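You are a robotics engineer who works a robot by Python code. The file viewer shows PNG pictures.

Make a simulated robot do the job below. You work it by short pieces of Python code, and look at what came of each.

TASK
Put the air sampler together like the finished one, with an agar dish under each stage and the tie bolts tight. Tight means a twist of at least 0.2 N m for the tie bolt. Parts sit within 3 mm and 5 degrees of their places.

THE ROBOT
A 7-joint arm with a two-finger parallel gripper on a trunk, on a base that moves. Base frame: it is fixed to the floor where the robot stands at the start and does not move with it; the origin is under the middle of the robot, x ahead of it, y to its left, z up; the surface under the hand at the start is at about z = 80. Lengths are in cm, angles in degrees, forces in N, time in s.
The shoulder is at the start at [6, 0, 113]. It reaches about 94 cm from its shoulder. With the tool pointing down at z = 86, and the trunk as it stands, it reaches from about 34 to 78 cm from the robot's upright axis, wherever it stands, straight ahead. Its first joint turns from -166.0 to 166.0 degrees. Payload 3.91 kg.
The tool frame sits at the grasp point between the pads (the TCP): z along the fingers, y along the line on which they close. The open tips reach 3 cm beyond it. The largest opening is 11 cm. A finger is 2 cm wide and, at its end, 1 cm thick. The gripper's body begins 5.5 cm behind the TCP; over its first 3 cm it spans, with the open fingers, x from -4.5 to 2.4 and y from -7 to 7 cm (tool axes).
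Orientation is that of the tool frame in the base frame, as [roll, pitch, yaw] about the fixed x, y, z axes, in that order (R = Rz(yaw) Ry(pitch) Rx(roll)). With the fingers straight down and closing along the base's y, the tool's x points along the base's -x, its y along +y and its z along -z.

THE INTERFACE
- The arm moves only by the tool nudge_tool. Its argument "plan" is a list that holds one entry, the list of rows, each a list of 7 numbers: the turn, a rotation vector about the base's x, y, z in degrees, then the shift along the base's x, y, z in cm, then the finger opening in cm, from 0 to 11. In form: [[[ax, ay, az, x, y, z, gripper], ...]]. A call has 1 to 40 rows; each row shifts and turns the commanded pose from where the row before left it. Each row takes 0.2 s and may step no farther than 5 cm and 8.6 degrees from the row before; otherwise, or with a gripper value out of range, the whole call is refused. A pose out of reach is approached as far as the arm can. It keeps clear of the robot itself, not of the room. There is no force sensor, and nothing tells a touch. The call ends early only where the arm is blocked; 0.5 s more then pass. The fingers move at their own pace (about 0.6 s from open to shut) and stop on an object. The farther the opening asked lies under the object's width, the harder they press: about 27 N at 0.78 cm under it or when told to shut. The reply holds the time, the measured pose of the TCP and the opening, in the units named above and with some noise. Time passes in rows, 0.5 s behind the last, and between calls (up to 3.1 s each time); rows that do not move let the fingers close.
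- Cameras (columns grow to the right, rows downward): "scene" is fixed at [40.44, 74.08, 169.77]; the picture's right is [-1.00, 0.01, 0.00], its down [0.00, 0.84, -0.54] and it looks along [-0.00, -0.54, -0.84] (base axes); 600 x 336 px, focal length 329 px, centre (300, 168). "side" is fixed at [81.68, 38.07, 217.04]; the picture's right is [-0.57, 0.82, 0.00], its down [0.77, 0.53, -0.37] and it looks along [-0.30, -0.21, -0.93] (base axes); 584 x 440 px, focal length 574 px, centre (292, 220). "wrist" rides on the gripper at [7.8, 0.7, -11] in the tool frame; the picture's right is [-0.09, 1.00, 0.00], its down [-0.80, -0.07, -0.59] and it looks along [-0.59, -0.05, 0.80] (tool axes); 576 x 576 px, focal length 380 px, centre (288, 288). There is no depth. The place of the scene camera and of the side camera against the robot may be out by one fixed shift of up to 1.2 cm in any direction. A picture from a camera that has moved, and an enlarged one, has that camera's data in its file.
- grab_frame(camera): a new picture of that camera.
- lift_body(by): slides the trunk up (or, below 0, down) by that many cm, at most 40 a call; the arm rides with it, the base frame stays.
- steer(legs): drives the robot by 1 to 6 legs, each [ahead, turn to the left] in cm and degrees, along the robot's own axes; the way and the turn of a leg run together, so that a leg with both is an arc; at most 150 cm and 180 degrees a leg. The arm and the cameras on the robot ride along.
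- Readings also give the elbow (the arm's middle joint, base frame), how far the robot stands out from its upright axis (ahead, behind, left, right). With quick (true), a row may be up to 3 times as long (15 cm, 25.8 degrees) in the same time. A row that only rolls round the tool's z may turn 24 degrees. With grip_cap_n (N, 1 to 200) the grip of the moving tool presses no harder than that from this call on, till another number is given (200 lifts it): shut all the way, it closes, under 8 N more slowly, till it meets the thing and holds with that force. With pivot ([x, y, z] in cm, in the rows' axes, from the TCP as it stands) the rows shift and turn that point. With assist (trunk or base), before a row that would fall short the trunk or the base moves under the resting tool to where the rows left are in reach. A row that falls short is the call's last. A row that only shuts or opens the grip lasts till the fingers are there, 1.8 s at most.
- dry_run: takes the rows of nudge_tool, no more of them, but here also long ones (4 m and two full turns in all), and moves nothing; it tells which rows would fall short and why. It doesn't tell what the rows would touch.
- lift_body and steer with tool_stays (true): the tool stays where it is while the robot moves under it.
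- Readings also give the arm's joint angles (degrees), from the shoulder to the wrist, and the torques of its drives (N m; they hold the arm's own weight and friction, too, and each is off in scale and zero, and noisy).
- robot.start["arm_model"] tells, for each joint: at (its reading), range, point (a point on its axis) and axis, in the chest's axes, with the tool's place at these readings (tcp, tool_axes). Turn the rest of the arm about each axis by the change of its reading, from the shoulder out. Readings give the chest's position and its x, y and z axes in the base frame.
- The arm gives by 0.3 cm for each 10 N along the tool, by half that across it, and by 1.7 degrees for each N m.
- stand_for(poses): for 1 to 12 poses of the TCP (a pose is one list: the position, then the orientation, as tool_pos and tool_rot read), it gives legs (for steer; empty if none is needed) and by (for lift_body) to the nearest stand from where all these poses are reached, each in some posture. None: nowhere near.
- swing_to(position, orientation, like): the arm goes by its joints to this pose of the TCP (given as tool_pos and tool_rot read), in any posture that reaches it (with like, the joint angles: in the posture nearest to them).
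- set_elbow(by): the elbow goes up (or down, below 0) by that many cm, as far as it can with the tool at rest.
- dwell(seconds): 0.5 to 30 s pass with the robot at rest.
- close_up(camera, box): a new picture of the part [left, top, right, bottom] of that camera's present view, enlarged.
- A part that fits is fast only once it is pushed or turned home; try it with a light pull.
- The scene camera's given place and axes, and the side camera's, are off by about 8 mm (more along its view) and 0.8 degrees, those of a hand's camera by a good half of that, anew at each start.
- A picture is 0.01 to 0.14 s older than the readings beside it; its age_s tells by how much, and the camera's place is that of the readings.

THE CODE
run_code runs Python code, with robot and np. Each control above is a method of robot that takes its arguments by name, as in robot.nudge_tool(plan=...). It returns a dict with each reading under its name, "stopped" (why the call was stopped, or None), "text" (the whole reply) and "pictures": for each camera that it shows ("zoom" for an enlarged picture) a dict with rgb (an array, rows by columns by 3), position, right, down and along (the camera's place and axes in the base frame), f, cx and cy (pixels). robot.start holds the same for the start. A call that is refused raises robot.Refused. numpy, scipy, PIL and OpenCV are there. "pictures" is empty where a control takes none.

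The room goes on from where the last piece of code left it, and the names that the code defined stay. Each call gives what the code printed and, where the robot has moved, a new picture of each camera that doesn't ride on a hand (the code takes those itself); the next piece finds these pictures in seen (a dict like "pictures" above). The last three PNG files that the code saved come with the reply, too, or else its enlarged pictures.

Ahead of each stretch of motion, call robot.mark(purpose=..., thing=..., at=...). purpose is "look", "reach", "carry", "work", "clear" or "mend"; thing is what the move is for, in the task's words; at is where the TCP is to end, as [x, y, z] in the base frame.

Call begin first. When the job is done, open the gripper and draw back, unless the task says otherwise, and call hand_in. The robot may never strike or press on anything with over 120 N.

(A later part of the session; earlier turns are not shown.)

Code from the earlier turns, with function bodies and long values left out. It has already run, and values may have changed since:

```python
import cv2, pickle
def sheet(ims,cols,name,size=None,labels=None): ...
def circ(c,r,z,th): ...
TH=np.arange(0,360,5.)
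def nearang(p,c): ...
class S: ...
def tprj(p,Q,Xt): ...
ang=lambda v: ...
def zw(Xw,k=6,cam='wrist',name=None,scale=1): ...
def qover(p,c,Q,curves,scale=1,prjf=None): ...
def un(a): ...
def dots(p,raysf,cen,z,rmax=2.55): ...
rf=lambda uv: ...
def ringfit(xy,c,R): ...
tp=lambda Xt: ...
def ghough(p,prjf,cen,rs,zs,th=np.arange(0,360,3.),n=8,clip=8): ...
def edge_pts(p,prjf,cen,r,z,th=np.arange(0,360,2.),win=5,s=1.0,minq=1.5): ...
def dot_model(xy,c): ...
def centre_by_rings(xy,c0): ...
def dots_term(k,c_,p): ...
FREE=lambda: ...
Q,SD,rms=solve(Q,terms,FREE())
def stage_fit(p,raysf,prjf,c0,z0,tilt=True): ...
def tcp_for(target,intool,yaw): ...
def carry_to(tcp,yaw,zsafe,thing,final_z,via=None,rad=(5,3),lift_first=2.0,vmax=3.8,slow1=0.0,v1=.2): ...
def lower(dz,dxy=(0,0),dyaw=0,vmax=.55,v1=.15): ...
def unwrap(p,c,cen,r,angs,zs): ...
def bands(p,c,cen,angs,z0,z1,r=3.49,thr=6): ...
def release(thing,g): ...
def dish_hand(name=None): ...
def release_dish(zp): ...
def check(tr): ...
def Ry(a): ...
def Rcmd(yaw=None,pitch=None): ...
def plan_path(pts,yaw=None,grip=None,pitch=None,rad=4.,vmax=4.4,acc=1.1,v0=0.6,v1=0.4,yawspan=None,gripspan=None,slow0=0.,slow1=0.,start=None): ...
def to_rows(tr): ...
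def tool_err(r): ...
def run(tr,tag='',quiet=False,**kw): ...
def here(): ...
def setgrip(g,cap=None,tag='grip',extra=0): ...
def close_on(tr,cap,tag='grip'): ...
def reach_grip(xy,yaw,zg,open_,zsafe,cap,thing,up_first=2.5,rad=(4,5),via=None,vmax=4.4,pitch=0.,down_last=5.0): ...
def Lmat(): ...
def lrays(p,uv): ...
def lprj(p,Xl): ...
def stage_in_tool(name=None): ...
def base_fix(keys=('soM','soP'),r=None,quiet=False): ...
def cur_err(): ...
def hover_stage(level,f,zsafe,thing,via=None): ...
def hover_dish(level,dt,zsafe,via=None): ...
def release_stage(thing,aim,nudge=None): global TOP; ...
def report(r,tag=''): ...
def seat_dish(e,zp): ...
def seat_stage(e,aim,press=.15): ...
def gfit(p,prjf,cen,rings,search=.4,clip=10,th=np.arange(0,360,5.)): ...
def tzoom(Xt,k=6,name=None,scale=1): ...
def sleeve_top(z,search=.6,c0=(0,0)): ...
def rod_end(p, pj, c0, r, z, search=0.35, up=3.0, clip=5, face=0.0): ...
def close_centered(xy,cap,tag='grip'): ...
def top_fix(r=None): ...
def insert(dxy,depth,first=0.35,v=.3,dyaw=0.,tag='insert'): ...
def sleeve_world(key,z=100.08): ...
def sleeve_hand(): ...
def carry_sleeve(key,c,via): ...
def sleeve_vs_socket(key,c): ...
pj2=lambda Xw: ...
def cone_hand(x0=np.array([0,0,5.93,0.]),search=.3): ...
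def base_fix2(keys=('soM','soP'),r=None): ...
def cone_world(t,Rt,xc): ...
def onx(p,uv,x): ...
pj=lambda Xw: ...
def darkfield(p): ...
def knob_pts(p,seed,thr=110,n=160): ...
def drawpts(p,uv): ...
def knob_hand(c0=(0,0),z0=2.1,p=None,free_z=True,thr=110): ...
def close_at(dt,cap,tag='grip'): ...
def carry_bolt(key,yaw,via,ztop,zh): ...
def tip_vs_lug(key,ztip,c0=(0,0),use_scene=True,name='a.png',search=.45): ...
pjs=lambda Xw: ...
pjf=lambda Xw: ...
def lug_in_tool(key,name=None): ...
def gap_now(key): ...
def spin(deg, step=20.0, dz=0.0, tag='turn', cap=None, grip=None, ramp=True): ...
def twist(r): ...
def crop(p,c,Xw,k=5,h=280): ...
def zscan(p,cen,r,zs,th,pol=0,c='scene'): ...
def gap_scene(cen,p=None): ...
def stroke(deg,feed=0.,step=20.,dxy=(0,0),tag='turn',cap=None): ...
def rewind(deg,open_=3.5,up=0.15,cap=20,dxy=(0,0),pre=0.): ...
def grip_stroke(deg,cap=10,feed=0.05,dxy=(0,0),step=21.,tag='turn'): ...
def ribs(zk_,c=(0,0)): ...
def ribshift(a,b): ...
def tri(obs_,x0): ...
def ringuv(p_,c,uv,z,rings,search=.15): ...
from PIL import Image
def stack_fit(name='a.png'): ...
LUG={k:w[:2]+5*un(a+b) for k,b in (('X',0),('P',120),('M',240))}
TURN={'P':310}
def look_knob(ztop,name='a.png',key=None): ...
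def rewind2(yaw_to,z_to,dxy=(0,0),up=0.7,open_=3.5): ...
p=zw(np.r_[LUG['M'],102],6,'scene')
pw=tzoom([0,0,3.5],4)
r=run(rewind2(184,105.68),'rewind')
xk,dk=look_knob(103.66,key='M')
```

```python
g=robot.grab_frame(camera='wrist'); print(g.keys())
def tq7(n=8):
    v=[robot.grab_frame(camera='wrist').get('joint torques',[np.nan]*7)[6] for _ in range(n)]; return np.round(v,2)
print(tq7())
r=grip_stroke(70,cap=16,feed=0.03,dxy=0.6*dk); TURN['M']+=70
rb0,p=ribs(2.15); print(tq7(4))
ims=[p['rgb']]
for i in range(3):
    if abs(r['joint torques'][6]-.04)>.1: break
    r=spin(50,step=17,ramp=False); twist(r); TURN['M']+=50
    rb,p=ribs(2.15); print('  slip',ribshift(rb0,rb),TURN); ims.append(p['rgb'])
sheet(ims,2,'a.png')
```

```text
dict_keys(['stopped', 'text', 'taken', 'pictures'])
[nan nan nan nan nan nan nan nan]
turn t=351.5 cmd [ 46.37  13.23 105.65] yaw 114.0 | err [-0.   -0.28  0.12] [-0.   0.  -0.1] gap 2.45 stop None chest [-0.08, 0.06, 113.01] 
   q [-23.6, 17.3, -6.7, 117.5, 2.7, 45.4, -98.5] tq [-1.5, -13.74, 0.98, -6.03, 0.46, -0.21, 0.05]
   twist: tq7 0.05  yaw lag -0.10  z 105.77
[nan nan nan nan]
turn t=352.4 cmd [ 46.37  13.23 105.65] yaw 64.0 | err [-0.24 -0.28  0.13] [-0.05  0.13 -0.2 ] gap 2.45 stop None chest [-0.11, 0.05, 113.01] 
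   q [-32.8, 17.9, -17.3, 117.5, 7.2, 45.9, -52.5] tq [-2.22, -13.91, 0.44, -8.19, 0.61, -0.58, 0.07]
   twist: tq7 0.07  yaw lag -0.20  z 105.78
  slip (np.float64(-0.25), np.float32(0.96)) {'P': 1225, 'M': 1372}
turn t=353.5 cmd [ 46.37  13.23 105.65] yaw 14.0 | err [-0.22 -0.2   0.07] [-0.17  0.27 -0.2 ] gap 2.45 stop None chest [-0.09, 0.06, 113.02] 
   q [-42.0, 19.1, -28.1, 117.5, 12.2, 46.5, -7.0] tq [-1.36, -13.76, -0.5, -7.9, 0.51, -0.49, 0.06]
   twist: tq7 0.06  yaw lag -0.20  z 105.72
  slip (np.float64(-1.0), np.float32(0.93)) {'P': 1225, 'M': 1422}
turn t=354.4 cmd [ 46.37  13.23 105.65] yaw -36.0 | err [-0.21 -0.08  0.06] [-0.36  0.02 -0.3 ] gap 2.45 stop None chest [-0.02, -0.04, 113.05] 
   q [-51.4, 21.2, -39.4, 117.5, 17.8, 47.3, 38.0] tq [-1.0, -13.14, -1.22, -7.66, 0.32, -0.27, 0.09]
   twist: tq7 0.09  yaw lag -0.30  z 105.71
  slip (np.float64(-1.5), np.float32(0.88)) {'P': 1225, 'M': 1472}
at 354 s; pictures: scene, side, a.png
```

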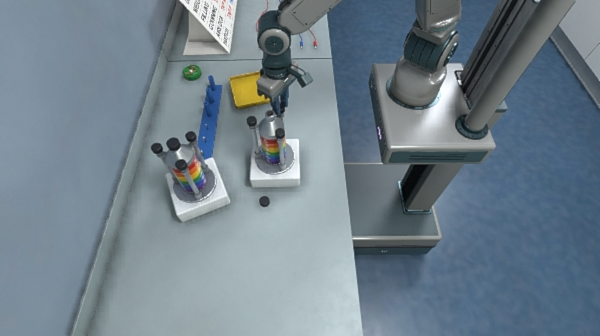

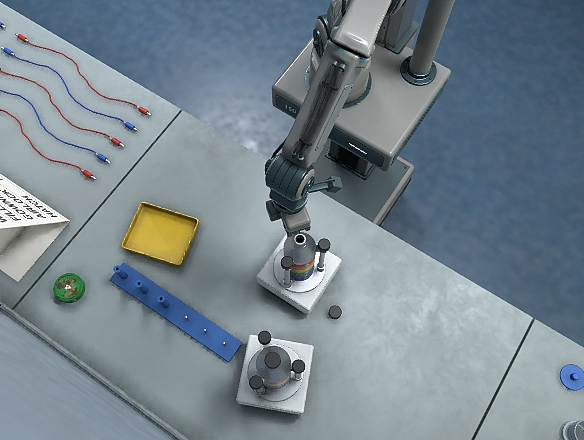

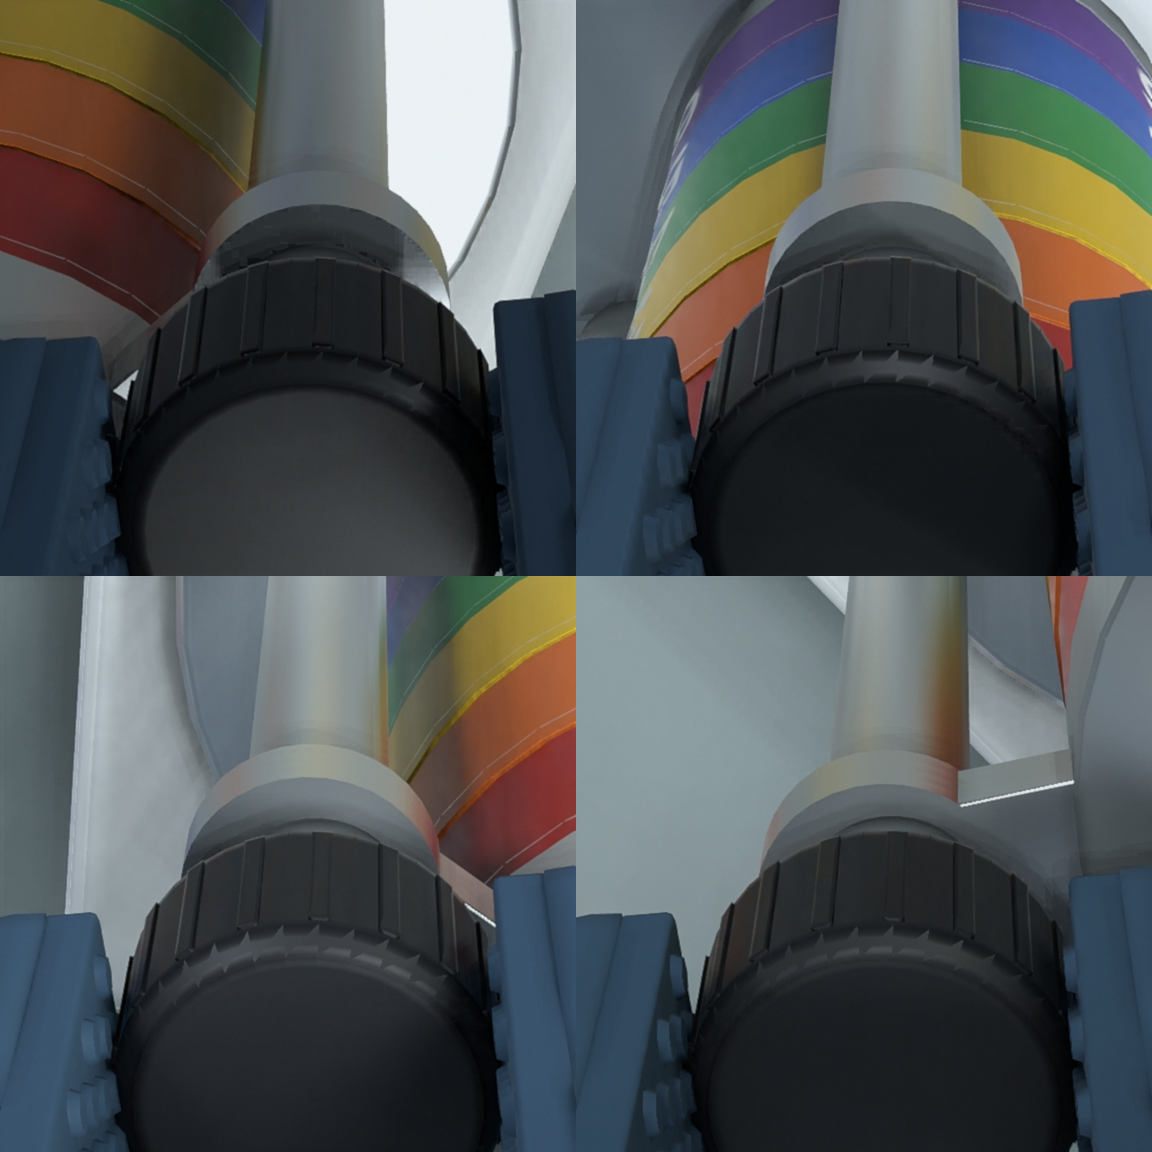

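```python
ims=[]
for i,dg in enumerate((50,44)):
    r=spin(dg,step=17,ramp=False); twist(r); TURN['M']+=dg
    rb,p=ribs(2.15); print('  slip',ribshift(rb0,rb),TURN); ims.append(p['rgb'])
    if i==0:
        p=zw(np.r_[LUG['M'],102],6,'scene'); g=gap_scene(LUG['M'],p); ims.append(cv2.resize(p['rgb'],None,fx=3,fy=3,interpolation=cv2.INTER_CUBIC)[216:792,612:1188])
    if abs(r['joint torques'][6]-.04)>.1: break
sheet(ims,2,'a.png')
```

```text
turn t=355.4 cmd [ 46.37  13.23 105.65] yaw -86.0 | err [-0.15 -0.08 -0.01] [ 0.19  0.21 -0.1 ] gap 2.45 stop None chest [-0.01, 0.04, 112.99] 
   q [-60.1, 24.9, -51.1, 117.5, 25.9, 49.5, 80.4] tq [-1.21, -11.91, -2.66, -5.78, 0.1, -0.08, 0.13]
   twist: tq7 0.13  yaw lag -0.10  z 105.64
  slip (np.float64(-1.5), np.float32(0.8)) {'P': 1225, 'M': 1522}
  knob low (102.34, 18.3) lug top (100.92, 4.8) lug low (100.32, 2.6) diff 1.42
turn t=356.4 cmd [ 46.37  13.23 105.65] yaw -130.0 | err [-0.04 -0.07  0.04] [-0.  -0.  -0.1] gap 2.45 stop None chest [-0.02, 0.04, 112.98] 
   q [-66.8, 29.5, -60.9, 117.4, 33.2, 52.3, 117.6] tq [-1.02, -12.37, -3.69, -5.33, 0.27, -0.22, 0.14]
   twist: tq7 0.14  yaw lag -0.10  z 105.69
  slip (np.float64(-2.0), np.float32(0.89)) {'P': 1225, 'M': 1566}
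at 356 s; pictures: scene, side, a.png
```

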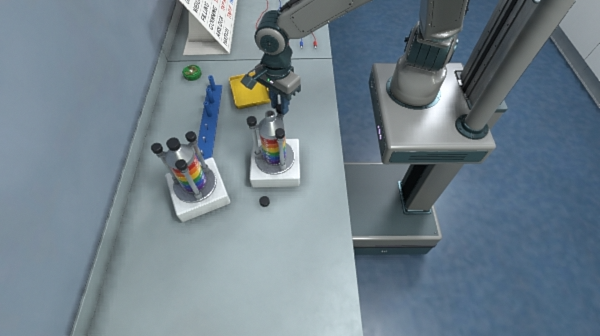

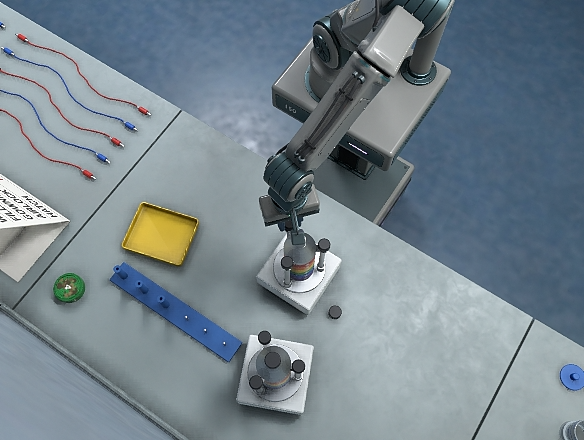

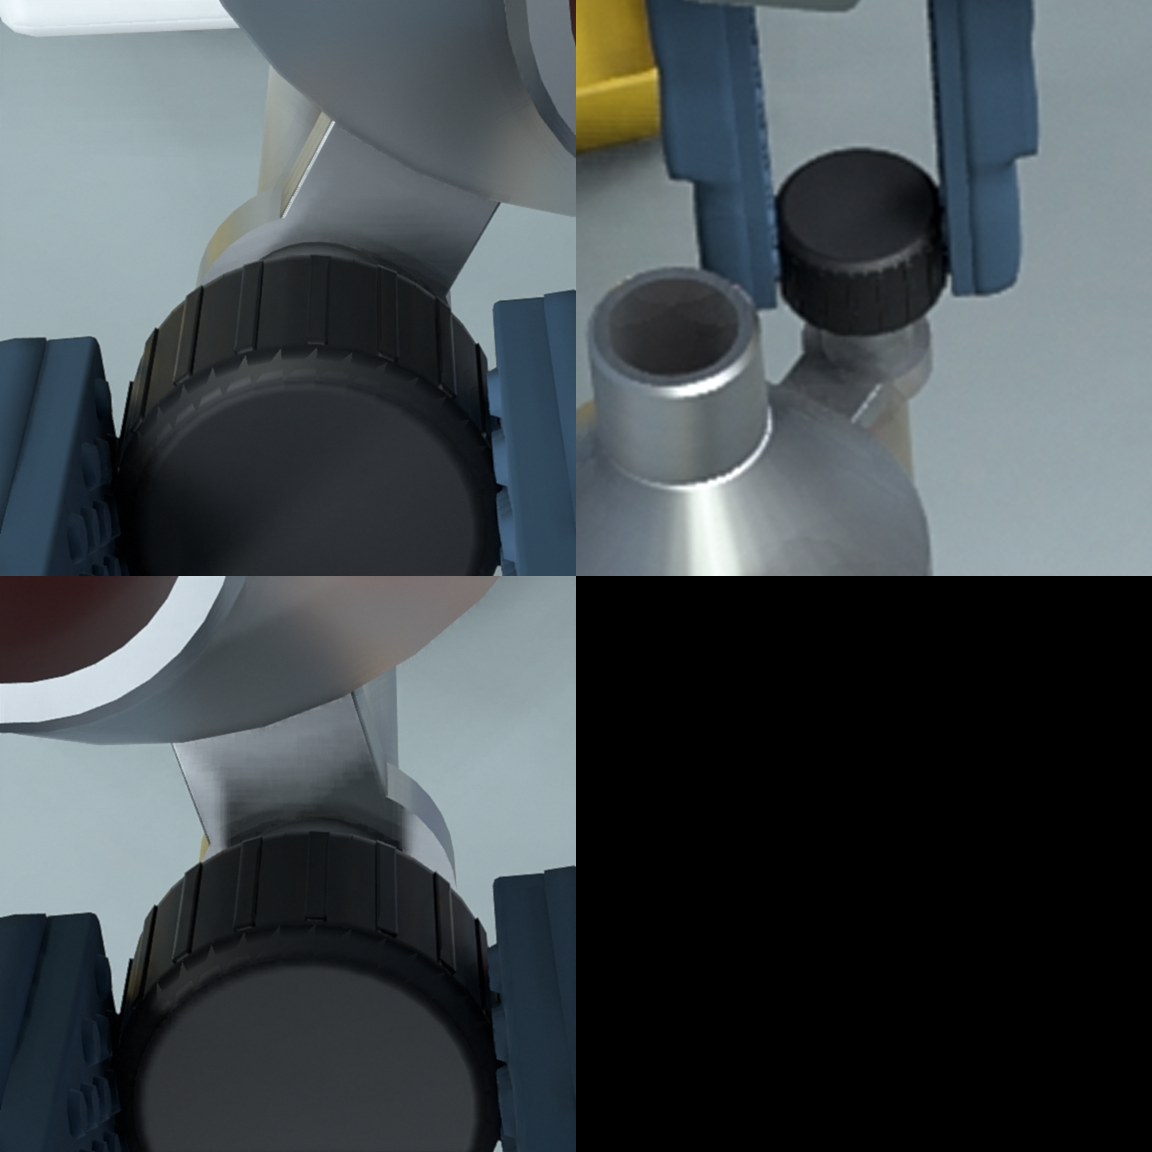

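```python
def gaps(n=3,keys='XP'):
    out={k:[] for k in keys}
    for i in range(n):
        p=zw(np.r_[Q['cb'],101],6,'scene')
        for k in keys:
            cen=LUG[k]; a=nearang(p,cen); th=a+np.arange(-40,41,4.)
            out[k].append([zscan(p,cen,1.3,np.arange(101.9,103.0,.01),th)[0],zscan(p,cen,1.0,np.arange(100.5,101.2,.01),th)[0],zscan(p,cen,1.0,np.arange(99.9,100.5,.01),th)[0]])
    for k in keys:
        a=np.array(out[k]); print(k,'knob low, lug top, lug low',np.median(a,0).round(2),'diff',np.median(a[:,0]-a[:,1]).round(3),'spread',(a[:,0]-a[:,1]).round(2))
    return p
p=gaps(5)
print(bands(p,'scene',Q['cb'],np.arange(55,95,2.),92,101.2))
Image.fromarray(cv2.resize(p['rgb'],None,fx=3,fy=3,interpolation=cv2.INTER_CUBIC)[:,400:1400]).save('a.png')
```

```text
X knob low, lug top, lug low [102.38 100.92 100.28] diff 1.46 spread [1.46 1.46 1.46 1.45 1.45]
P knob low, lug top, lug low [102.43 101.04 100.44] diff 1.39 spread [1.39 1.39 1.4  1.39 1.39]
[(92.74, 15.3), (93.14, 1.4), (93.5, 9.8), (95.16, 1.6), (95.48, 4.9), (97.44, 4.9), (99.46, 14.1), (100.88, 4.2), (101.04, 2.2)]
at 356 s; pictures: a.png
```

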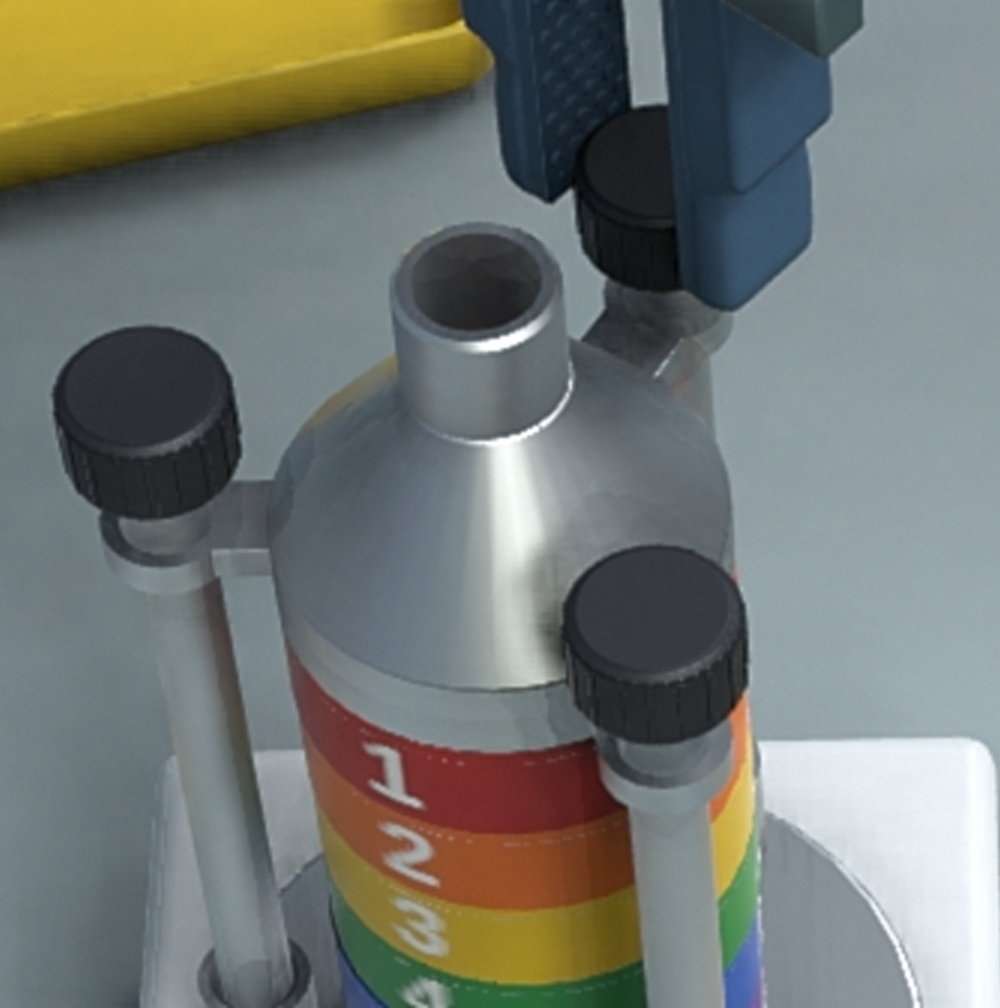

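```python
def hop(key,yaw_to,zh=107.3,ztop=108.0,open_=3.6,R=5.3,rate=21.):
    a=here(); c=Q['cb']; a0=ang(a[:2]-c); goal=LUG[key]+[0.08,0.13]; a1=ang(goal-c); da=(a1-a0+180)%360-180
    r0=np.linalg.norm(a[:2]-c); r1=np.linalg.norm(goal-c)
    rows=[a]; b=a.copy(); b[2]+=.7; b[3]+=2; rows.append(b); b=b.copy(); b[2]=ztop-.5; b[3]+=8; rows.append(b)
    deg=yaw_to-b[3]; n=max(int(np.ceil(abs(deg)/rate))+1,9); w=np.ones(n); w[0]=.7; w[-1]=.45; w[-2]=.85; fy=np.cumsum(w)/w.sum(); y0=b[3]
    for i in range(n):
        u=(i+1)/n; f=u*u*(3-2*u); rr=r0+(r1-r0)*f+(R-5)*np.sin(np.pi*f); z=ztop+(zh-ztop)*np.clip((u-.8)/.2,0,1)
        rows.append(np.r_[c+rr*un(a0+da*f),z,y0+deg*fy[i],open_,0.])
    return np.array(rows)
r=release('tie bolt',3.6)
tr=hop('X',188); print(tr.round(2))
```

```text
release t=357.0 cmd [ 46.37  13.23 105.65] yaw -130.0 | err [ 0.01 -0.1  -0.01] [ 0.08 -0.06 -0.2 ] gap 3.61 stop None chest [-0.01, 0.05, 112.98] 
   q [-66.7, 29.6, -60.8, 117.5, 33.3, 52.1, 117.7] tq [-0.39, -13.42, -3.85, -5.51, -0.01, -0.05, -0.02]
[[  46.37   13.23  105.65 -130.      3.6     0.  ]
 [  46.37   13.23  106.35 -128.      3.6     0.  ]
 [  46.37   13.23  107.5  -120.      3.6     0.  ]
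 [  46.47   13.17  108.   -105.63    3.6     0.  ]
 [  46.74   12.99  108.    -85.09    3.6     0.  ]
 [  47.2    12.75  108.    -64.56    3.6     0.  ]
 [  47.83   12.51  108.    -44.03    3.6     0.  ]
 [  48.63   12.35  108.    -23.49    3.6     0.  ]
 [  49.55   12.34  108.     -2.96    3.6     0.  ]
 [  50.52   12.54  108.     17.57    3.6     0.  ]
 [  51.47   12.95  108.     38.11    3.6     0.  ]
 [  52.31   13.57  108.     58.64    3.6     0.  ]
 [  52.97   14.33  108.     79.17    3.6     0.  ]
 [  53.43   15.16  108.     99.71    3.6     0.  ]
 [  53.7    15.95  108.    120.24    3.6     0.  ]
 [  53.82   16.65  107.96  140.77    3.6     0.  ]
 [  53.84   17.19  107.74  161.31    3.6     0.  ]
 [  53.82   17.53  107.52  178.76    3.6     0.  ]
 [  53.81   17.65  107.3   188.      3.6     0.  ]]
at 357 s; pictures: scene, side
```

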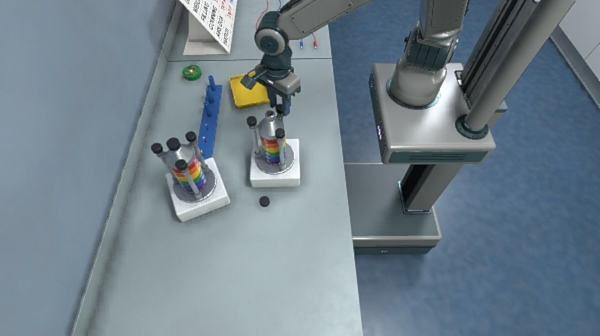

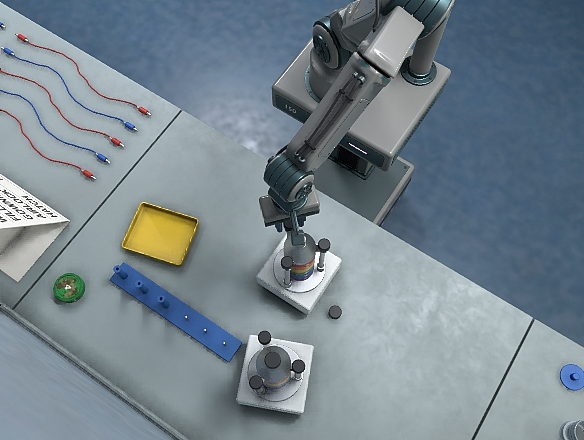

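```python
def hop(key,yaw_to,zh=107.4,ztop=109.2,open_=3.6,R=5.4,rate=20.):
    a=here(); c=Q['cb']; a0=ang(a[:2]-c); goal=LUG[key]+[0.08,0.13]; a1=ang(goal-c); da=(a1-a0+180)%360-180
    r0=np.linalg.norm(a[:2]-c); r1=np.linalg.norm(goal-c)
    rows=[a]; b=a.copy(); b[2]+=.6; b[3]+=1; rows.append(b); b=b.copy(); b[2]=107.4; b[3]+=7; rows.append(b)
    deg=yaw_to-b[3]; n=max(int(np.ceil(abs(deg)/rate))+1,11); w=np.ones(n); w[0]=.7; w[-1]=.35; w[-2]=.75; fy=np.cumsum(w)/w.sum(); y0=b[3]
    for i in range(n):
        u=(i+1)/n; f=u*u*(3-2*u); rr=r0+(r1-r0)*f+(R-5)*np.sin(np.pi*f)
        s1=np.clip(u/.2,0,1); s2=np.clip((u-.65)/.35,0,1); z=107.4+(ztop-107.4)*np.sin(s1*np.pi/2)+(zh-ztop)*s2*s2*(3-2*s2)
        rows.append(np.r_[c+rr*un(a0+da*f),z,y0+deg*fy[i],open_,0.])
    robot.mark(purpose='reach',thing='tie bolt',at=[float(goal[0]),float(goal[1]),105.7])
    return np.array(rows)
tr=hop('X',188)
r=run(tr,'hop',quick=True)
xk,dk=look_knob(103.68,key='X')
```

```text
hop t=361.3 cmd [ 53.81  17.65 107.4 ] yaw 188.0 | err [-0.06 -0.21 -0.03] [-0.21  0.07 -0.2 ] gap 3.61 stop None chest [-0.01, 0.07, 112.98] 
   q [-14.2, 26.6, 7.9, 99.5, -4.4, 54.2, -164.0] tq [-0.89, -18.62, 0.46, -6.88, -0.02, -0.05, 0.06]
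  knob [1.09  0.199 1.648] n 64 res 0.023
   knob to go [ 1.107 -0.045] knob top z 105.72
at 361 s; pictures: scene, side, a.png
```

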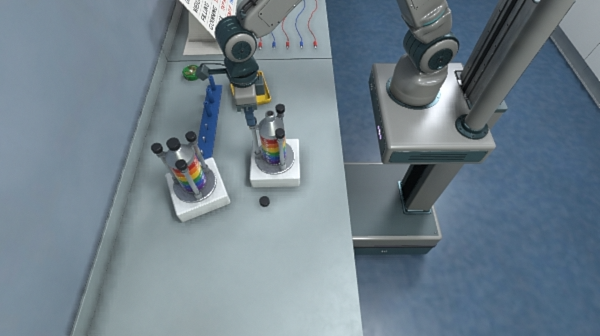

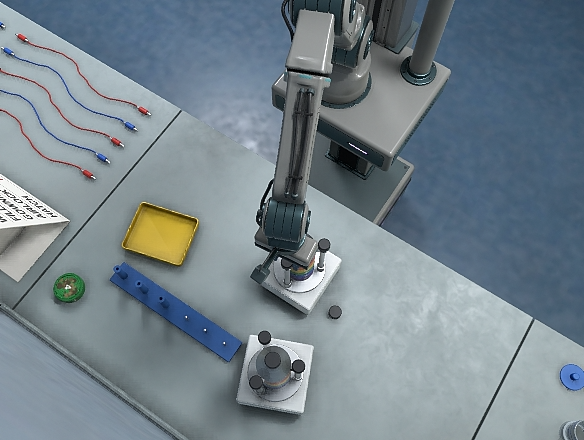

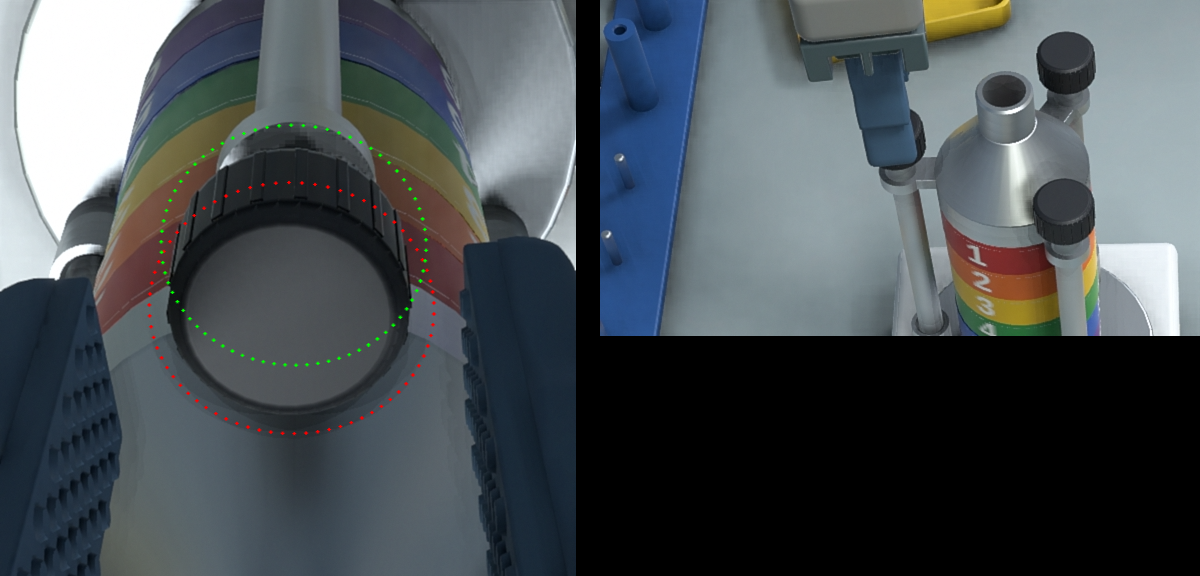

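```python
def knob_edge(ztop,name='a.png',key=None):
    r=S.last; z0=r['tool_pos'][2]-ztop; p=tzoom([0,0,z0+.5],4); pj=lambda Xt:tprj(p,Q,Xt); best=None
    for dz in np.arange(-.2,.21,.05):
        z=z0+dz; c,sc=gfit(p,pj,[-.5*dz,0],[(1.306,z,np.arange(85,276,5.)),(1.306,z+1.286,np.arange(-75,76,5.))],search=.25,clip=8)
        if best is None or sc-.15*abs(dz)>best[0]: best=(sc-.15*abs(dz),c,z)
    sc,c,z=best; d=Rcmd()@np.r_[c,0]; print('   knob',c.round(3),round(z,2),'score',round(sc,2),'to go',d[:2].round(3),'top z',round(r['tool_pos'][2]-z,2))
    ims=[qover(p,None,None,[circ(c,1.306,z,TH),circ(c,1.306,z+1.286,TH)],prjf=pj)]
    if key: ims.append(zw(np.r_[LUG[key],101],6,'scene')['rgb'])
    sheet(ims,2,name); return np.r_[c,z],d[:2]
xk,dk=knob_edge(103.68)
```

```text
knob [-0.036  0.014] 3.74 score 0.83 to go [-0.033 -0.019] top z 103.63
at 361 s; pictures: a.png
```

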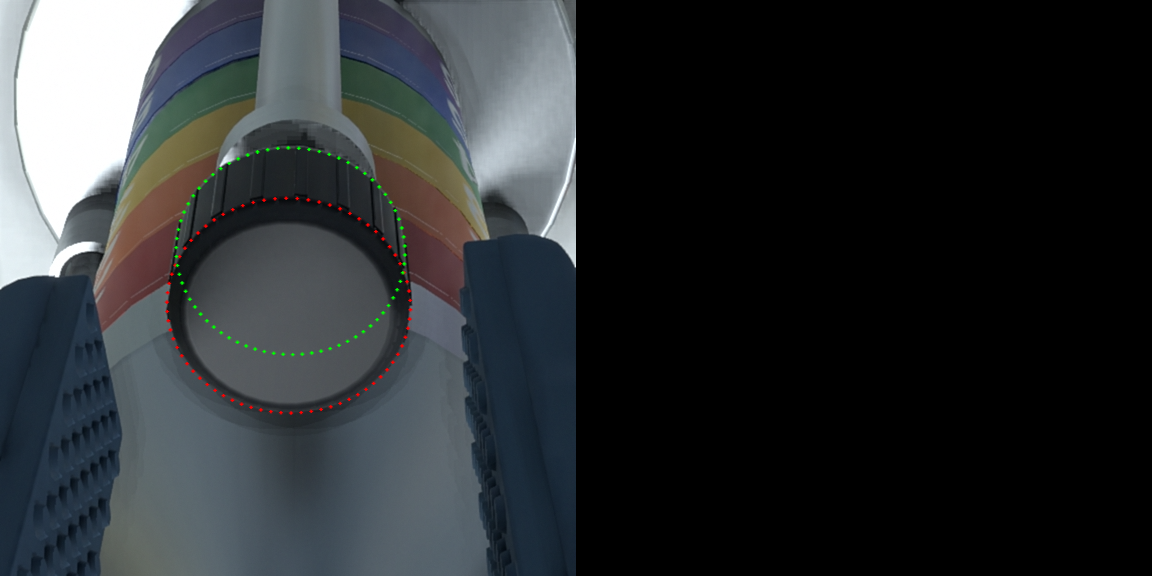

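```python
TURN['X']=1200
r=lower(1.7,0.6*dk,vmax=.7,v1=.2)
xk,dk=knob_edge(103.66)
robot.mark(purpose='work',thing='tie bolt',at=[float(S.pos[0]),float(S.pos[1]),105.65])
if np.abs(dk).max()<.25:
    r=grip_stroke(140,cap=20,feed=0.04,dxy=0.6*dk); TURN['X']+=140
    p=gaps(2,'P')
    rb0,p=ribs(2.1); ims=[p['rgb']]
    for dg in (70,55,55):
        if r['joint torques'][6]>.26: break
        r=spin(dg,step=18,ramp=False); twist(r); TURN['X']+=dg
        rb,p=ribs(2.1); print('  slip',ribshift(rb0,rb),TURN); ims.append(p['rgb']); p=gaps(2,'P')
    sheet(ims,2,'a.png')
```

```text
t=362.6 cmd [ 53.79  17.64 105.7 ] yaw 188.0 | err [ 0.01 -0.02  0.13] [-0.21  0.07 -0.2 ] gap 3.61 stop None chest [0.0, 0.06, 112.98] 
   q [-14.2, 27.9, 7.9, 100.4, -4.8, 52.0, -163.7] tq [-0.51, -18.6, 0.78, -6.84, -0.08, -0.08, 0.03]
   knob [-0.079  0.07 ] 2.12 score 0.85 to go [-0.069 -0.08 ] top z 103.71
turn t=365.6 cmd [ 53.75  17.59 105.66] yaw 48.0 | err [-0.07 -0.17  0.07] [0. 0. 0.] gap 2.52 stop None chest [-0.0, 0.07, 113.02] 
   q [-38.6, 29.5, -24.6, 100.6, 15.1, 53.1, -40.3] tq [0.14, -18.07, -2.81, -6.32, -0.32, 0.07, 0.05]
   twist: tq7 0.05  yaw lag 0.00  z 105.73
P knob low, lug top, lug low [102.43 101.03 100.4 ] diff 1.4 spread [1.4 1.4]
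turn t=366.8 cmd [ 53.75  17.59 105.66] yaw -22.0 | err [-0.07 -0.18  0.05] [ 0.19 -0.08 -0.3 ] gap 2.52 stop None chest [-0.0, 0.06, 113.06] 
   q [-50.1, 33.3, -40.9, 100.8, 26.1, 55.5, 21.1] tq [0.37, -17.25, -4.87, -6.38, -0.36, -0.11, 0.1]
   twist: tq7 0.10  yaw lag -0.30  z 105.71
  slip (np.float64(-0.25), np.float32(0.84)) {'P': 1225, 'M': 1566, 'X': 1410}
P knob low, lug top, lug low [102.43 101.02 100.38] diff 1.41 spread [1.41 1.41]
turn t=367.9 cmd [ 53.75  17.59 105.66] yaw -77.0 | err [-0.08 -0.19  0.04] [ 0.34 -0.13 -0.3 ] gap 2.52 stop None chest [0.01, 0.07, 113.05] 
   q [-58.1, 38.3, -53.7, 100.9, 35.9, 59.2, 68.3] tq [0.18, -16.82, -5.9, -5.7, -0.4, -0.23, 0.11]
   twist: tq7 0.11  yaw lag -0.30  z 105.70
  slip (np.float64(-0.25), np.float32(0.89)) {'P': 1225, 'M': 1566, 'X': 1465}
P knob low, lug top, lug low [102.43 101.01 100.37] diff 1.42 spread [1.42 1.42]
turn t=369.1 cmd [ 53.75  17.59 105.66] yaw -132.0 | err [-0.1  -0.21  0.03] [0.2  0.22 0.1 ] gap 2.52 stop None chest [0.13, -0.03, 113.0] 
   q [-64.0, 45.3, -65.1, 100.6, 45.5, 65.2, 116.0] tq [-0.45, -17.07, -6.07, -5.37, 0.02, -0.1, 0.12]
   twist: tq7 0.12  yaw lag 0.10  z 105.69
  slip (np.float64(-6.5), np.float32(0.93)) {'P': 1225, 'M': 1566, 'X': 1520}
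P knob low, lug top, lug low [102.43 100.99 100.35] diff 1.44 spread [1.44 1.44]
at 369 s; pictures: scene, side, a.png
```

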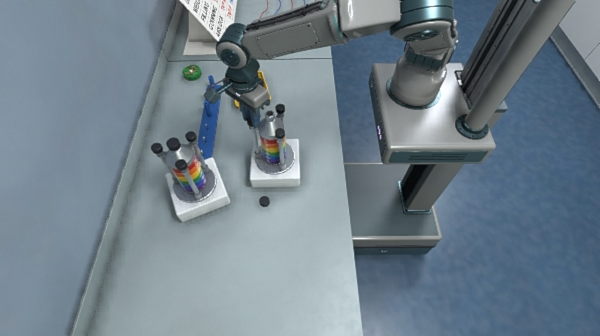

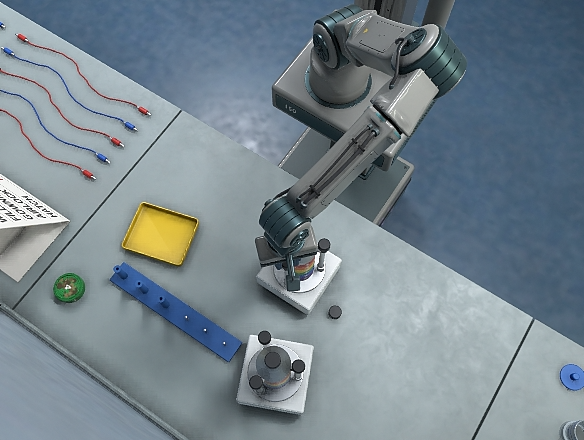

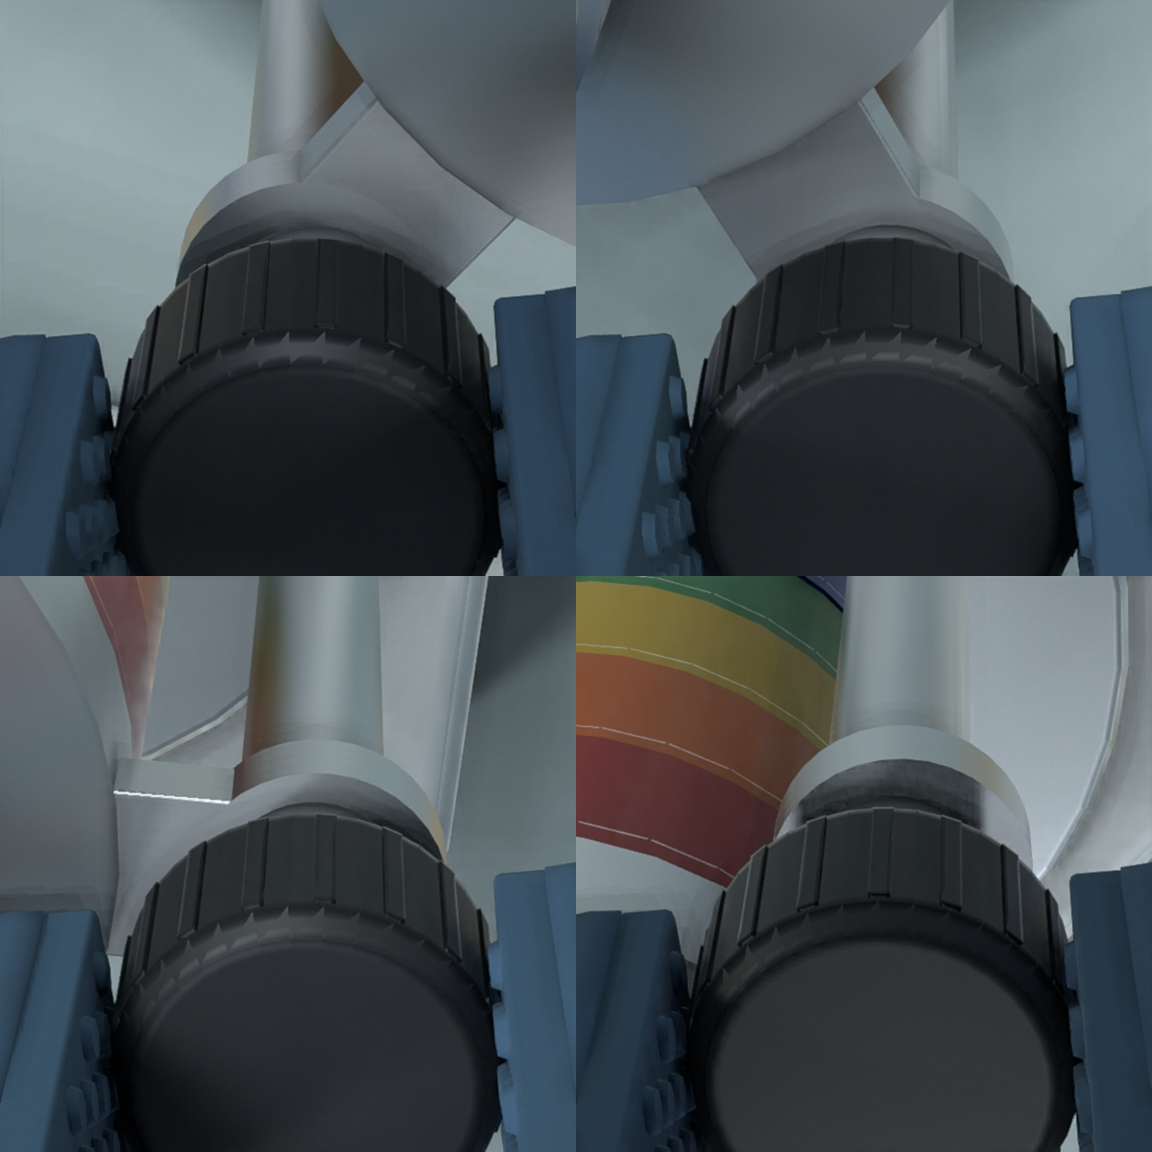

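```python
r=run(rewind2(160,105.62,dxy=(0.0,0.03)),'rewind')
xk,dk=knob_edge(103.6,key='X')
p=gaps(2,'XP')
```

```text
rewind t=373.2 cmd [ 53.75  17.62 105.62] yaw 160.0 | err [-0.09 -0.11  0.03] [-0.19  0.07 -0.  ] gap 3.49 stop None chest [0.11, -0.06, 113.0] 
   q [-20.8, 27.6, -0.6, 100.7, 0.1, 51.7, -139.8] tq [-0.78, -18.88, -0.31, -6.73, 0.07, -0.06, 0.07]
   knob [0.001 0.009] 2.25 score 0.86 to go [-0.002 -0.009] top z 103.4
X knob low, lug top, lug low [102.3  100.88 100.46] diff 1.42 spread [1.42 1.42]
P knob low, lug top, lug low [102.43 101.   100.36] diff 1.435 spread [1.44 1.43]
at 373 s; pictures: scene, side, a.png
```

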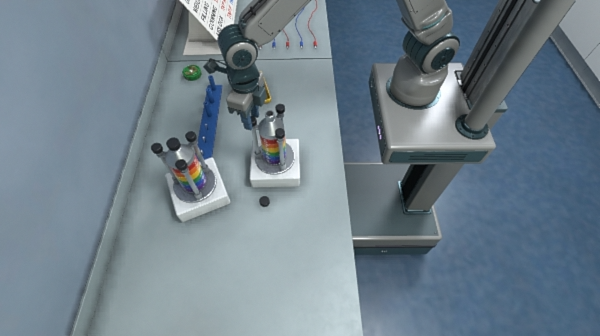

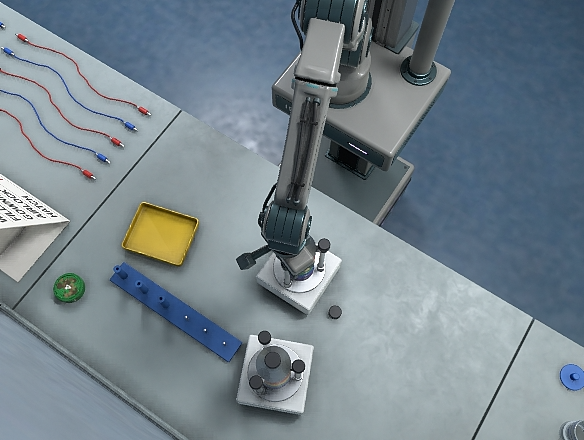

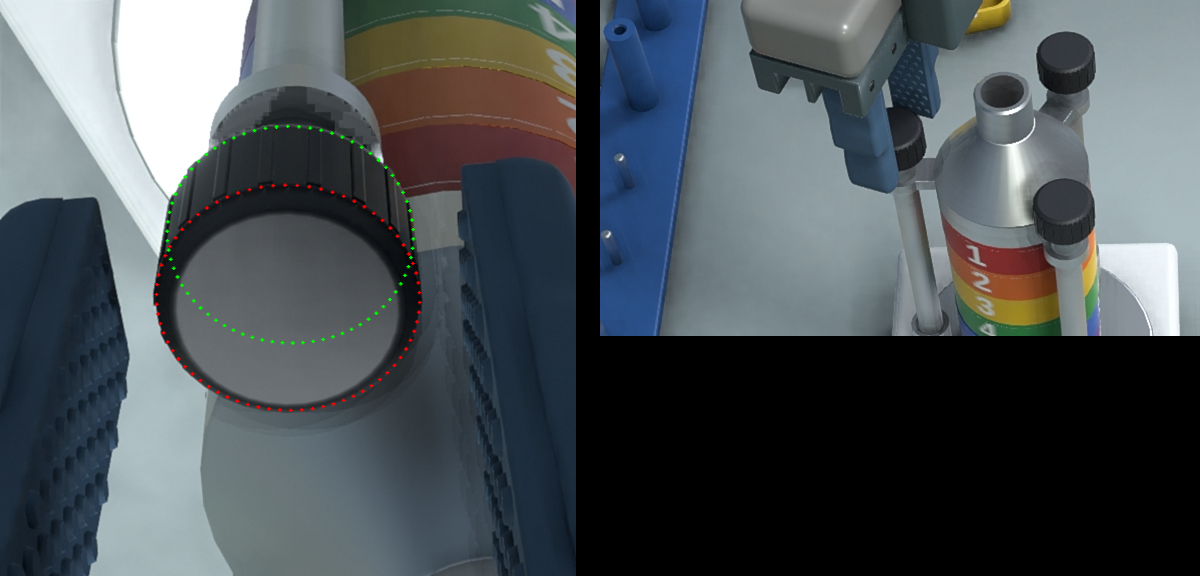

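```python
a=here(); b=a.copy(); b[:2]+=[.07,-.025]; c_=b.copy(); c_[4]=0
r=run(np.array([a,b,c_]),'grip',grip_cap_n=22); twist(r)
rb0,p=ribs(2.06); ims=[p['rgb']]
def tighten(key,chunks,limit=.33,zk=2.06):
    global rb0
    ims=[]
    for dg in chunks:
        r=spin(dg,step=15,ramp=False); twist(r)
        rb,p=ribs(zk); s=ribshift(rb0,rb); rb0=rb; TURN[key]+=dg+s[0]; print('  slip',s,TURN); ims.append(p['rgb'])
        if r['joint torques'][6]>limit or abs(s[0])>3: break
    return ims
ims+=tighten('X',(15,30,30))
sheet(ims,2,'a.png')
```

```text
grip t=373.9 cmd [ 53.82  17.6  105.62] yaw 160.0 | err [ 0.02 -0.11  0.09] [-0.19  0.07 -0.1 ] gap 2.48 stop None chest [0.14, -0.04, 112.99] 
   q [-20.7, 27.7, -0.6, 100.5, 0.1, 51.8, -139.9] tq [-0.15, -17.89, 0.27, -7.06, 0.01, 0.1, -0.05]
   twist: tq7 -0.05  yaw lag -0.10  z 105.71
turn t=374.5 cmd [ 53.82  17.6  105.62] yaw 145.0 | err [ 0.01 -0.12  0.08] [-0.22  0.03 -0.  ] gap 2.48 stop None chest [0.12, -0.04, 112.99] 
   q [-22.8, 27.8, -3.5, 100.5, 1.9, 51.9, -126.5] tq [-1.08, -18.38, -0.2, -7.18, -0.04, -0.12, 0.15]
   twist: tq7 0.15  yaw lag -0.00  z 105.70
  slip (np.float64(0.0), np.float32(0.98)) {'P': 1225, 'M': 1566, 'X': np.float64(1535.0)}
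turn t=375.3 cmd [ 53.82  17.6  105.62] yaw 115.0 | err [-0.02 -0.15  0.08] [-0.18  0.14 -0.1 ] gap 2.48 stop None chest [0.12, -0.05, 112.99] 
   q [-27.2, 28.1, -9.3, 100.5, 5.4, 52.1, -99.3] tq [-1.18, -18.33, -0.66, -7.18, 0.01, -0.22, 0.15]
   twist: tq7 0.15  yaw lag -0.10  z 105.70
  slip (np.float64(-0.5), np.float32(0.97)) {'P': 1225, 'M': 1566, 'X': np.float64(1564.5)}
turn t=376.1 cmd [ 53.82  17.6  105.62] yaw 85.0 | err [-0.1  -0.24  0.01] [-0.07  0.31 -0.2 ] gap 2.47 stop None chest [-0.13, 0.01, 112.87] 
   q [-33.1, 28.7, -17.1, 100.3, 10.2, 52.8, -73.1] tq [-1.0, -18.12, -1.45, -7.7, 0.15, -0.54, 0.16]
   twist: tq7 0.16  yaw lag -0.20  z 105.63
  slip (np.float64(-1.5), np.float32(0.91)) {'P': 1225, 'M': 1566, 'X': np.float64(1593.0)}
at 376 s; pictures: scene, side, a.png
```

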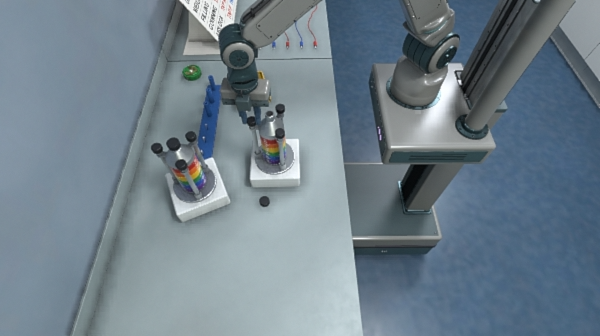

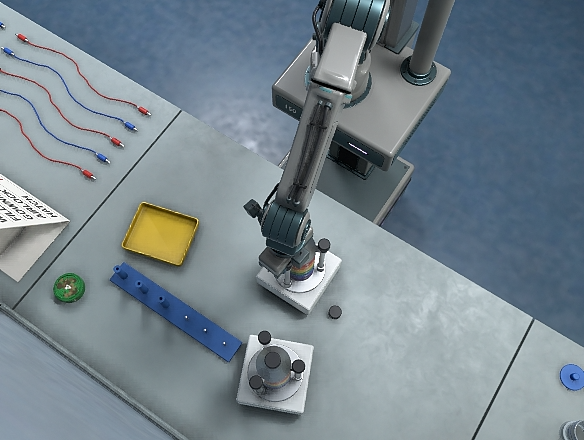

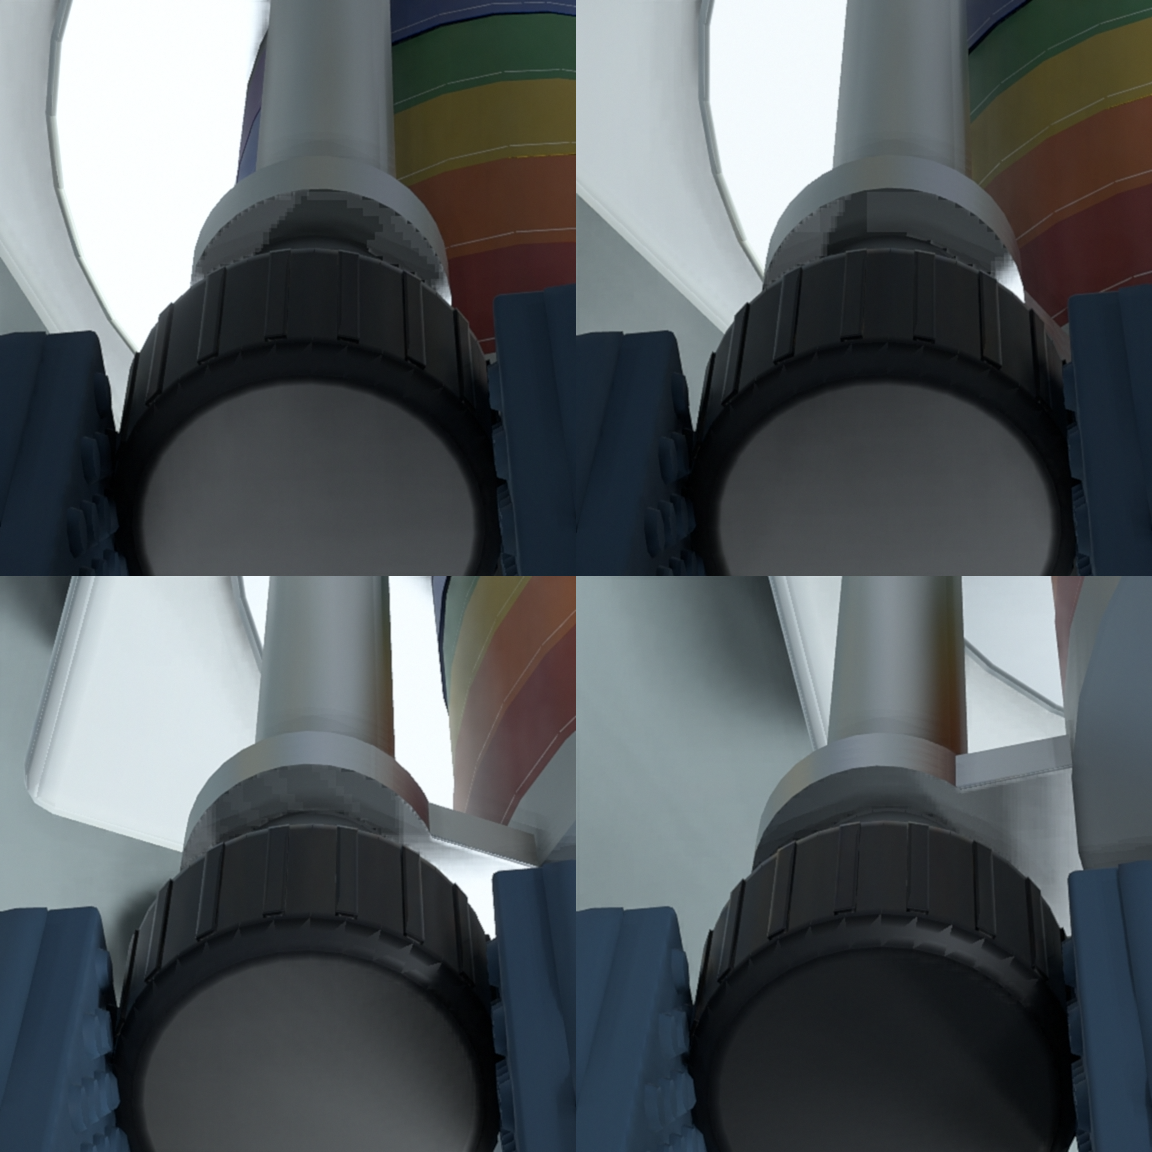

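```python
ims=tighten('X',(45,45,45),limit=.3)
p=gaps(2,'XP'); ims.append(p['rgb'])
sheet(ims,2,'a.png')
```

```text
turn t=377.2 cmd [ 53.82  17.6  105.62] yaw 40.0 | err [-0.11 -0.2   0.01] [-0.18  0.37 -0.2 ] gap 2.48 stop None chest [-0.12, 0.02, 112.91] 
   q [-40.6, 30.3, -27.4, 100.3, 16.7, 53.8, -33.5] tq [-0.75, -19.11, -2.76, -8.76, 0.1, -0.63, 0.17]
   twist: tq7 0.17  yaw lag -0.20  z 105.63
  slip (np.float64(-2.5), np.float32(0.93)) {'P': 1225, 'M': 1566, 'X': np.float64(1635.5)}
turn t=378.2 cmd [ 53.82  17.6  105.62] yaw -5.0 | err [-0.05 -0.09  0.04] [ 0.  -0.  -0.1] gap 2.49 stop None chest [-0.04, -0.07, 113.01] 
   q [-48.1, 32.7, -37.9, 100.5, 23.9, 54.9, 5.6] tq [-0.58, -17.72, -3.05, -7.32, 0.38, 0.08, 0.21]
   twist: tq7 0.21  yaw lag -0.10  z 105.66
  slip (np.float64(5.0), np.float32(0.57)) {'P': 1225, 'M': 1566, 'X': np.float64(1685.5)}
X knob low, lug top, lug low [102.25 100.77 100.18] diff 1.48 spread [1.48 1.48]
P knob low, lug top, lug low [102.43 100.96 100.3 ] diff 1.47 spread [1.47 1.47]
at 378 s; pictures: scene, side, a.png
```

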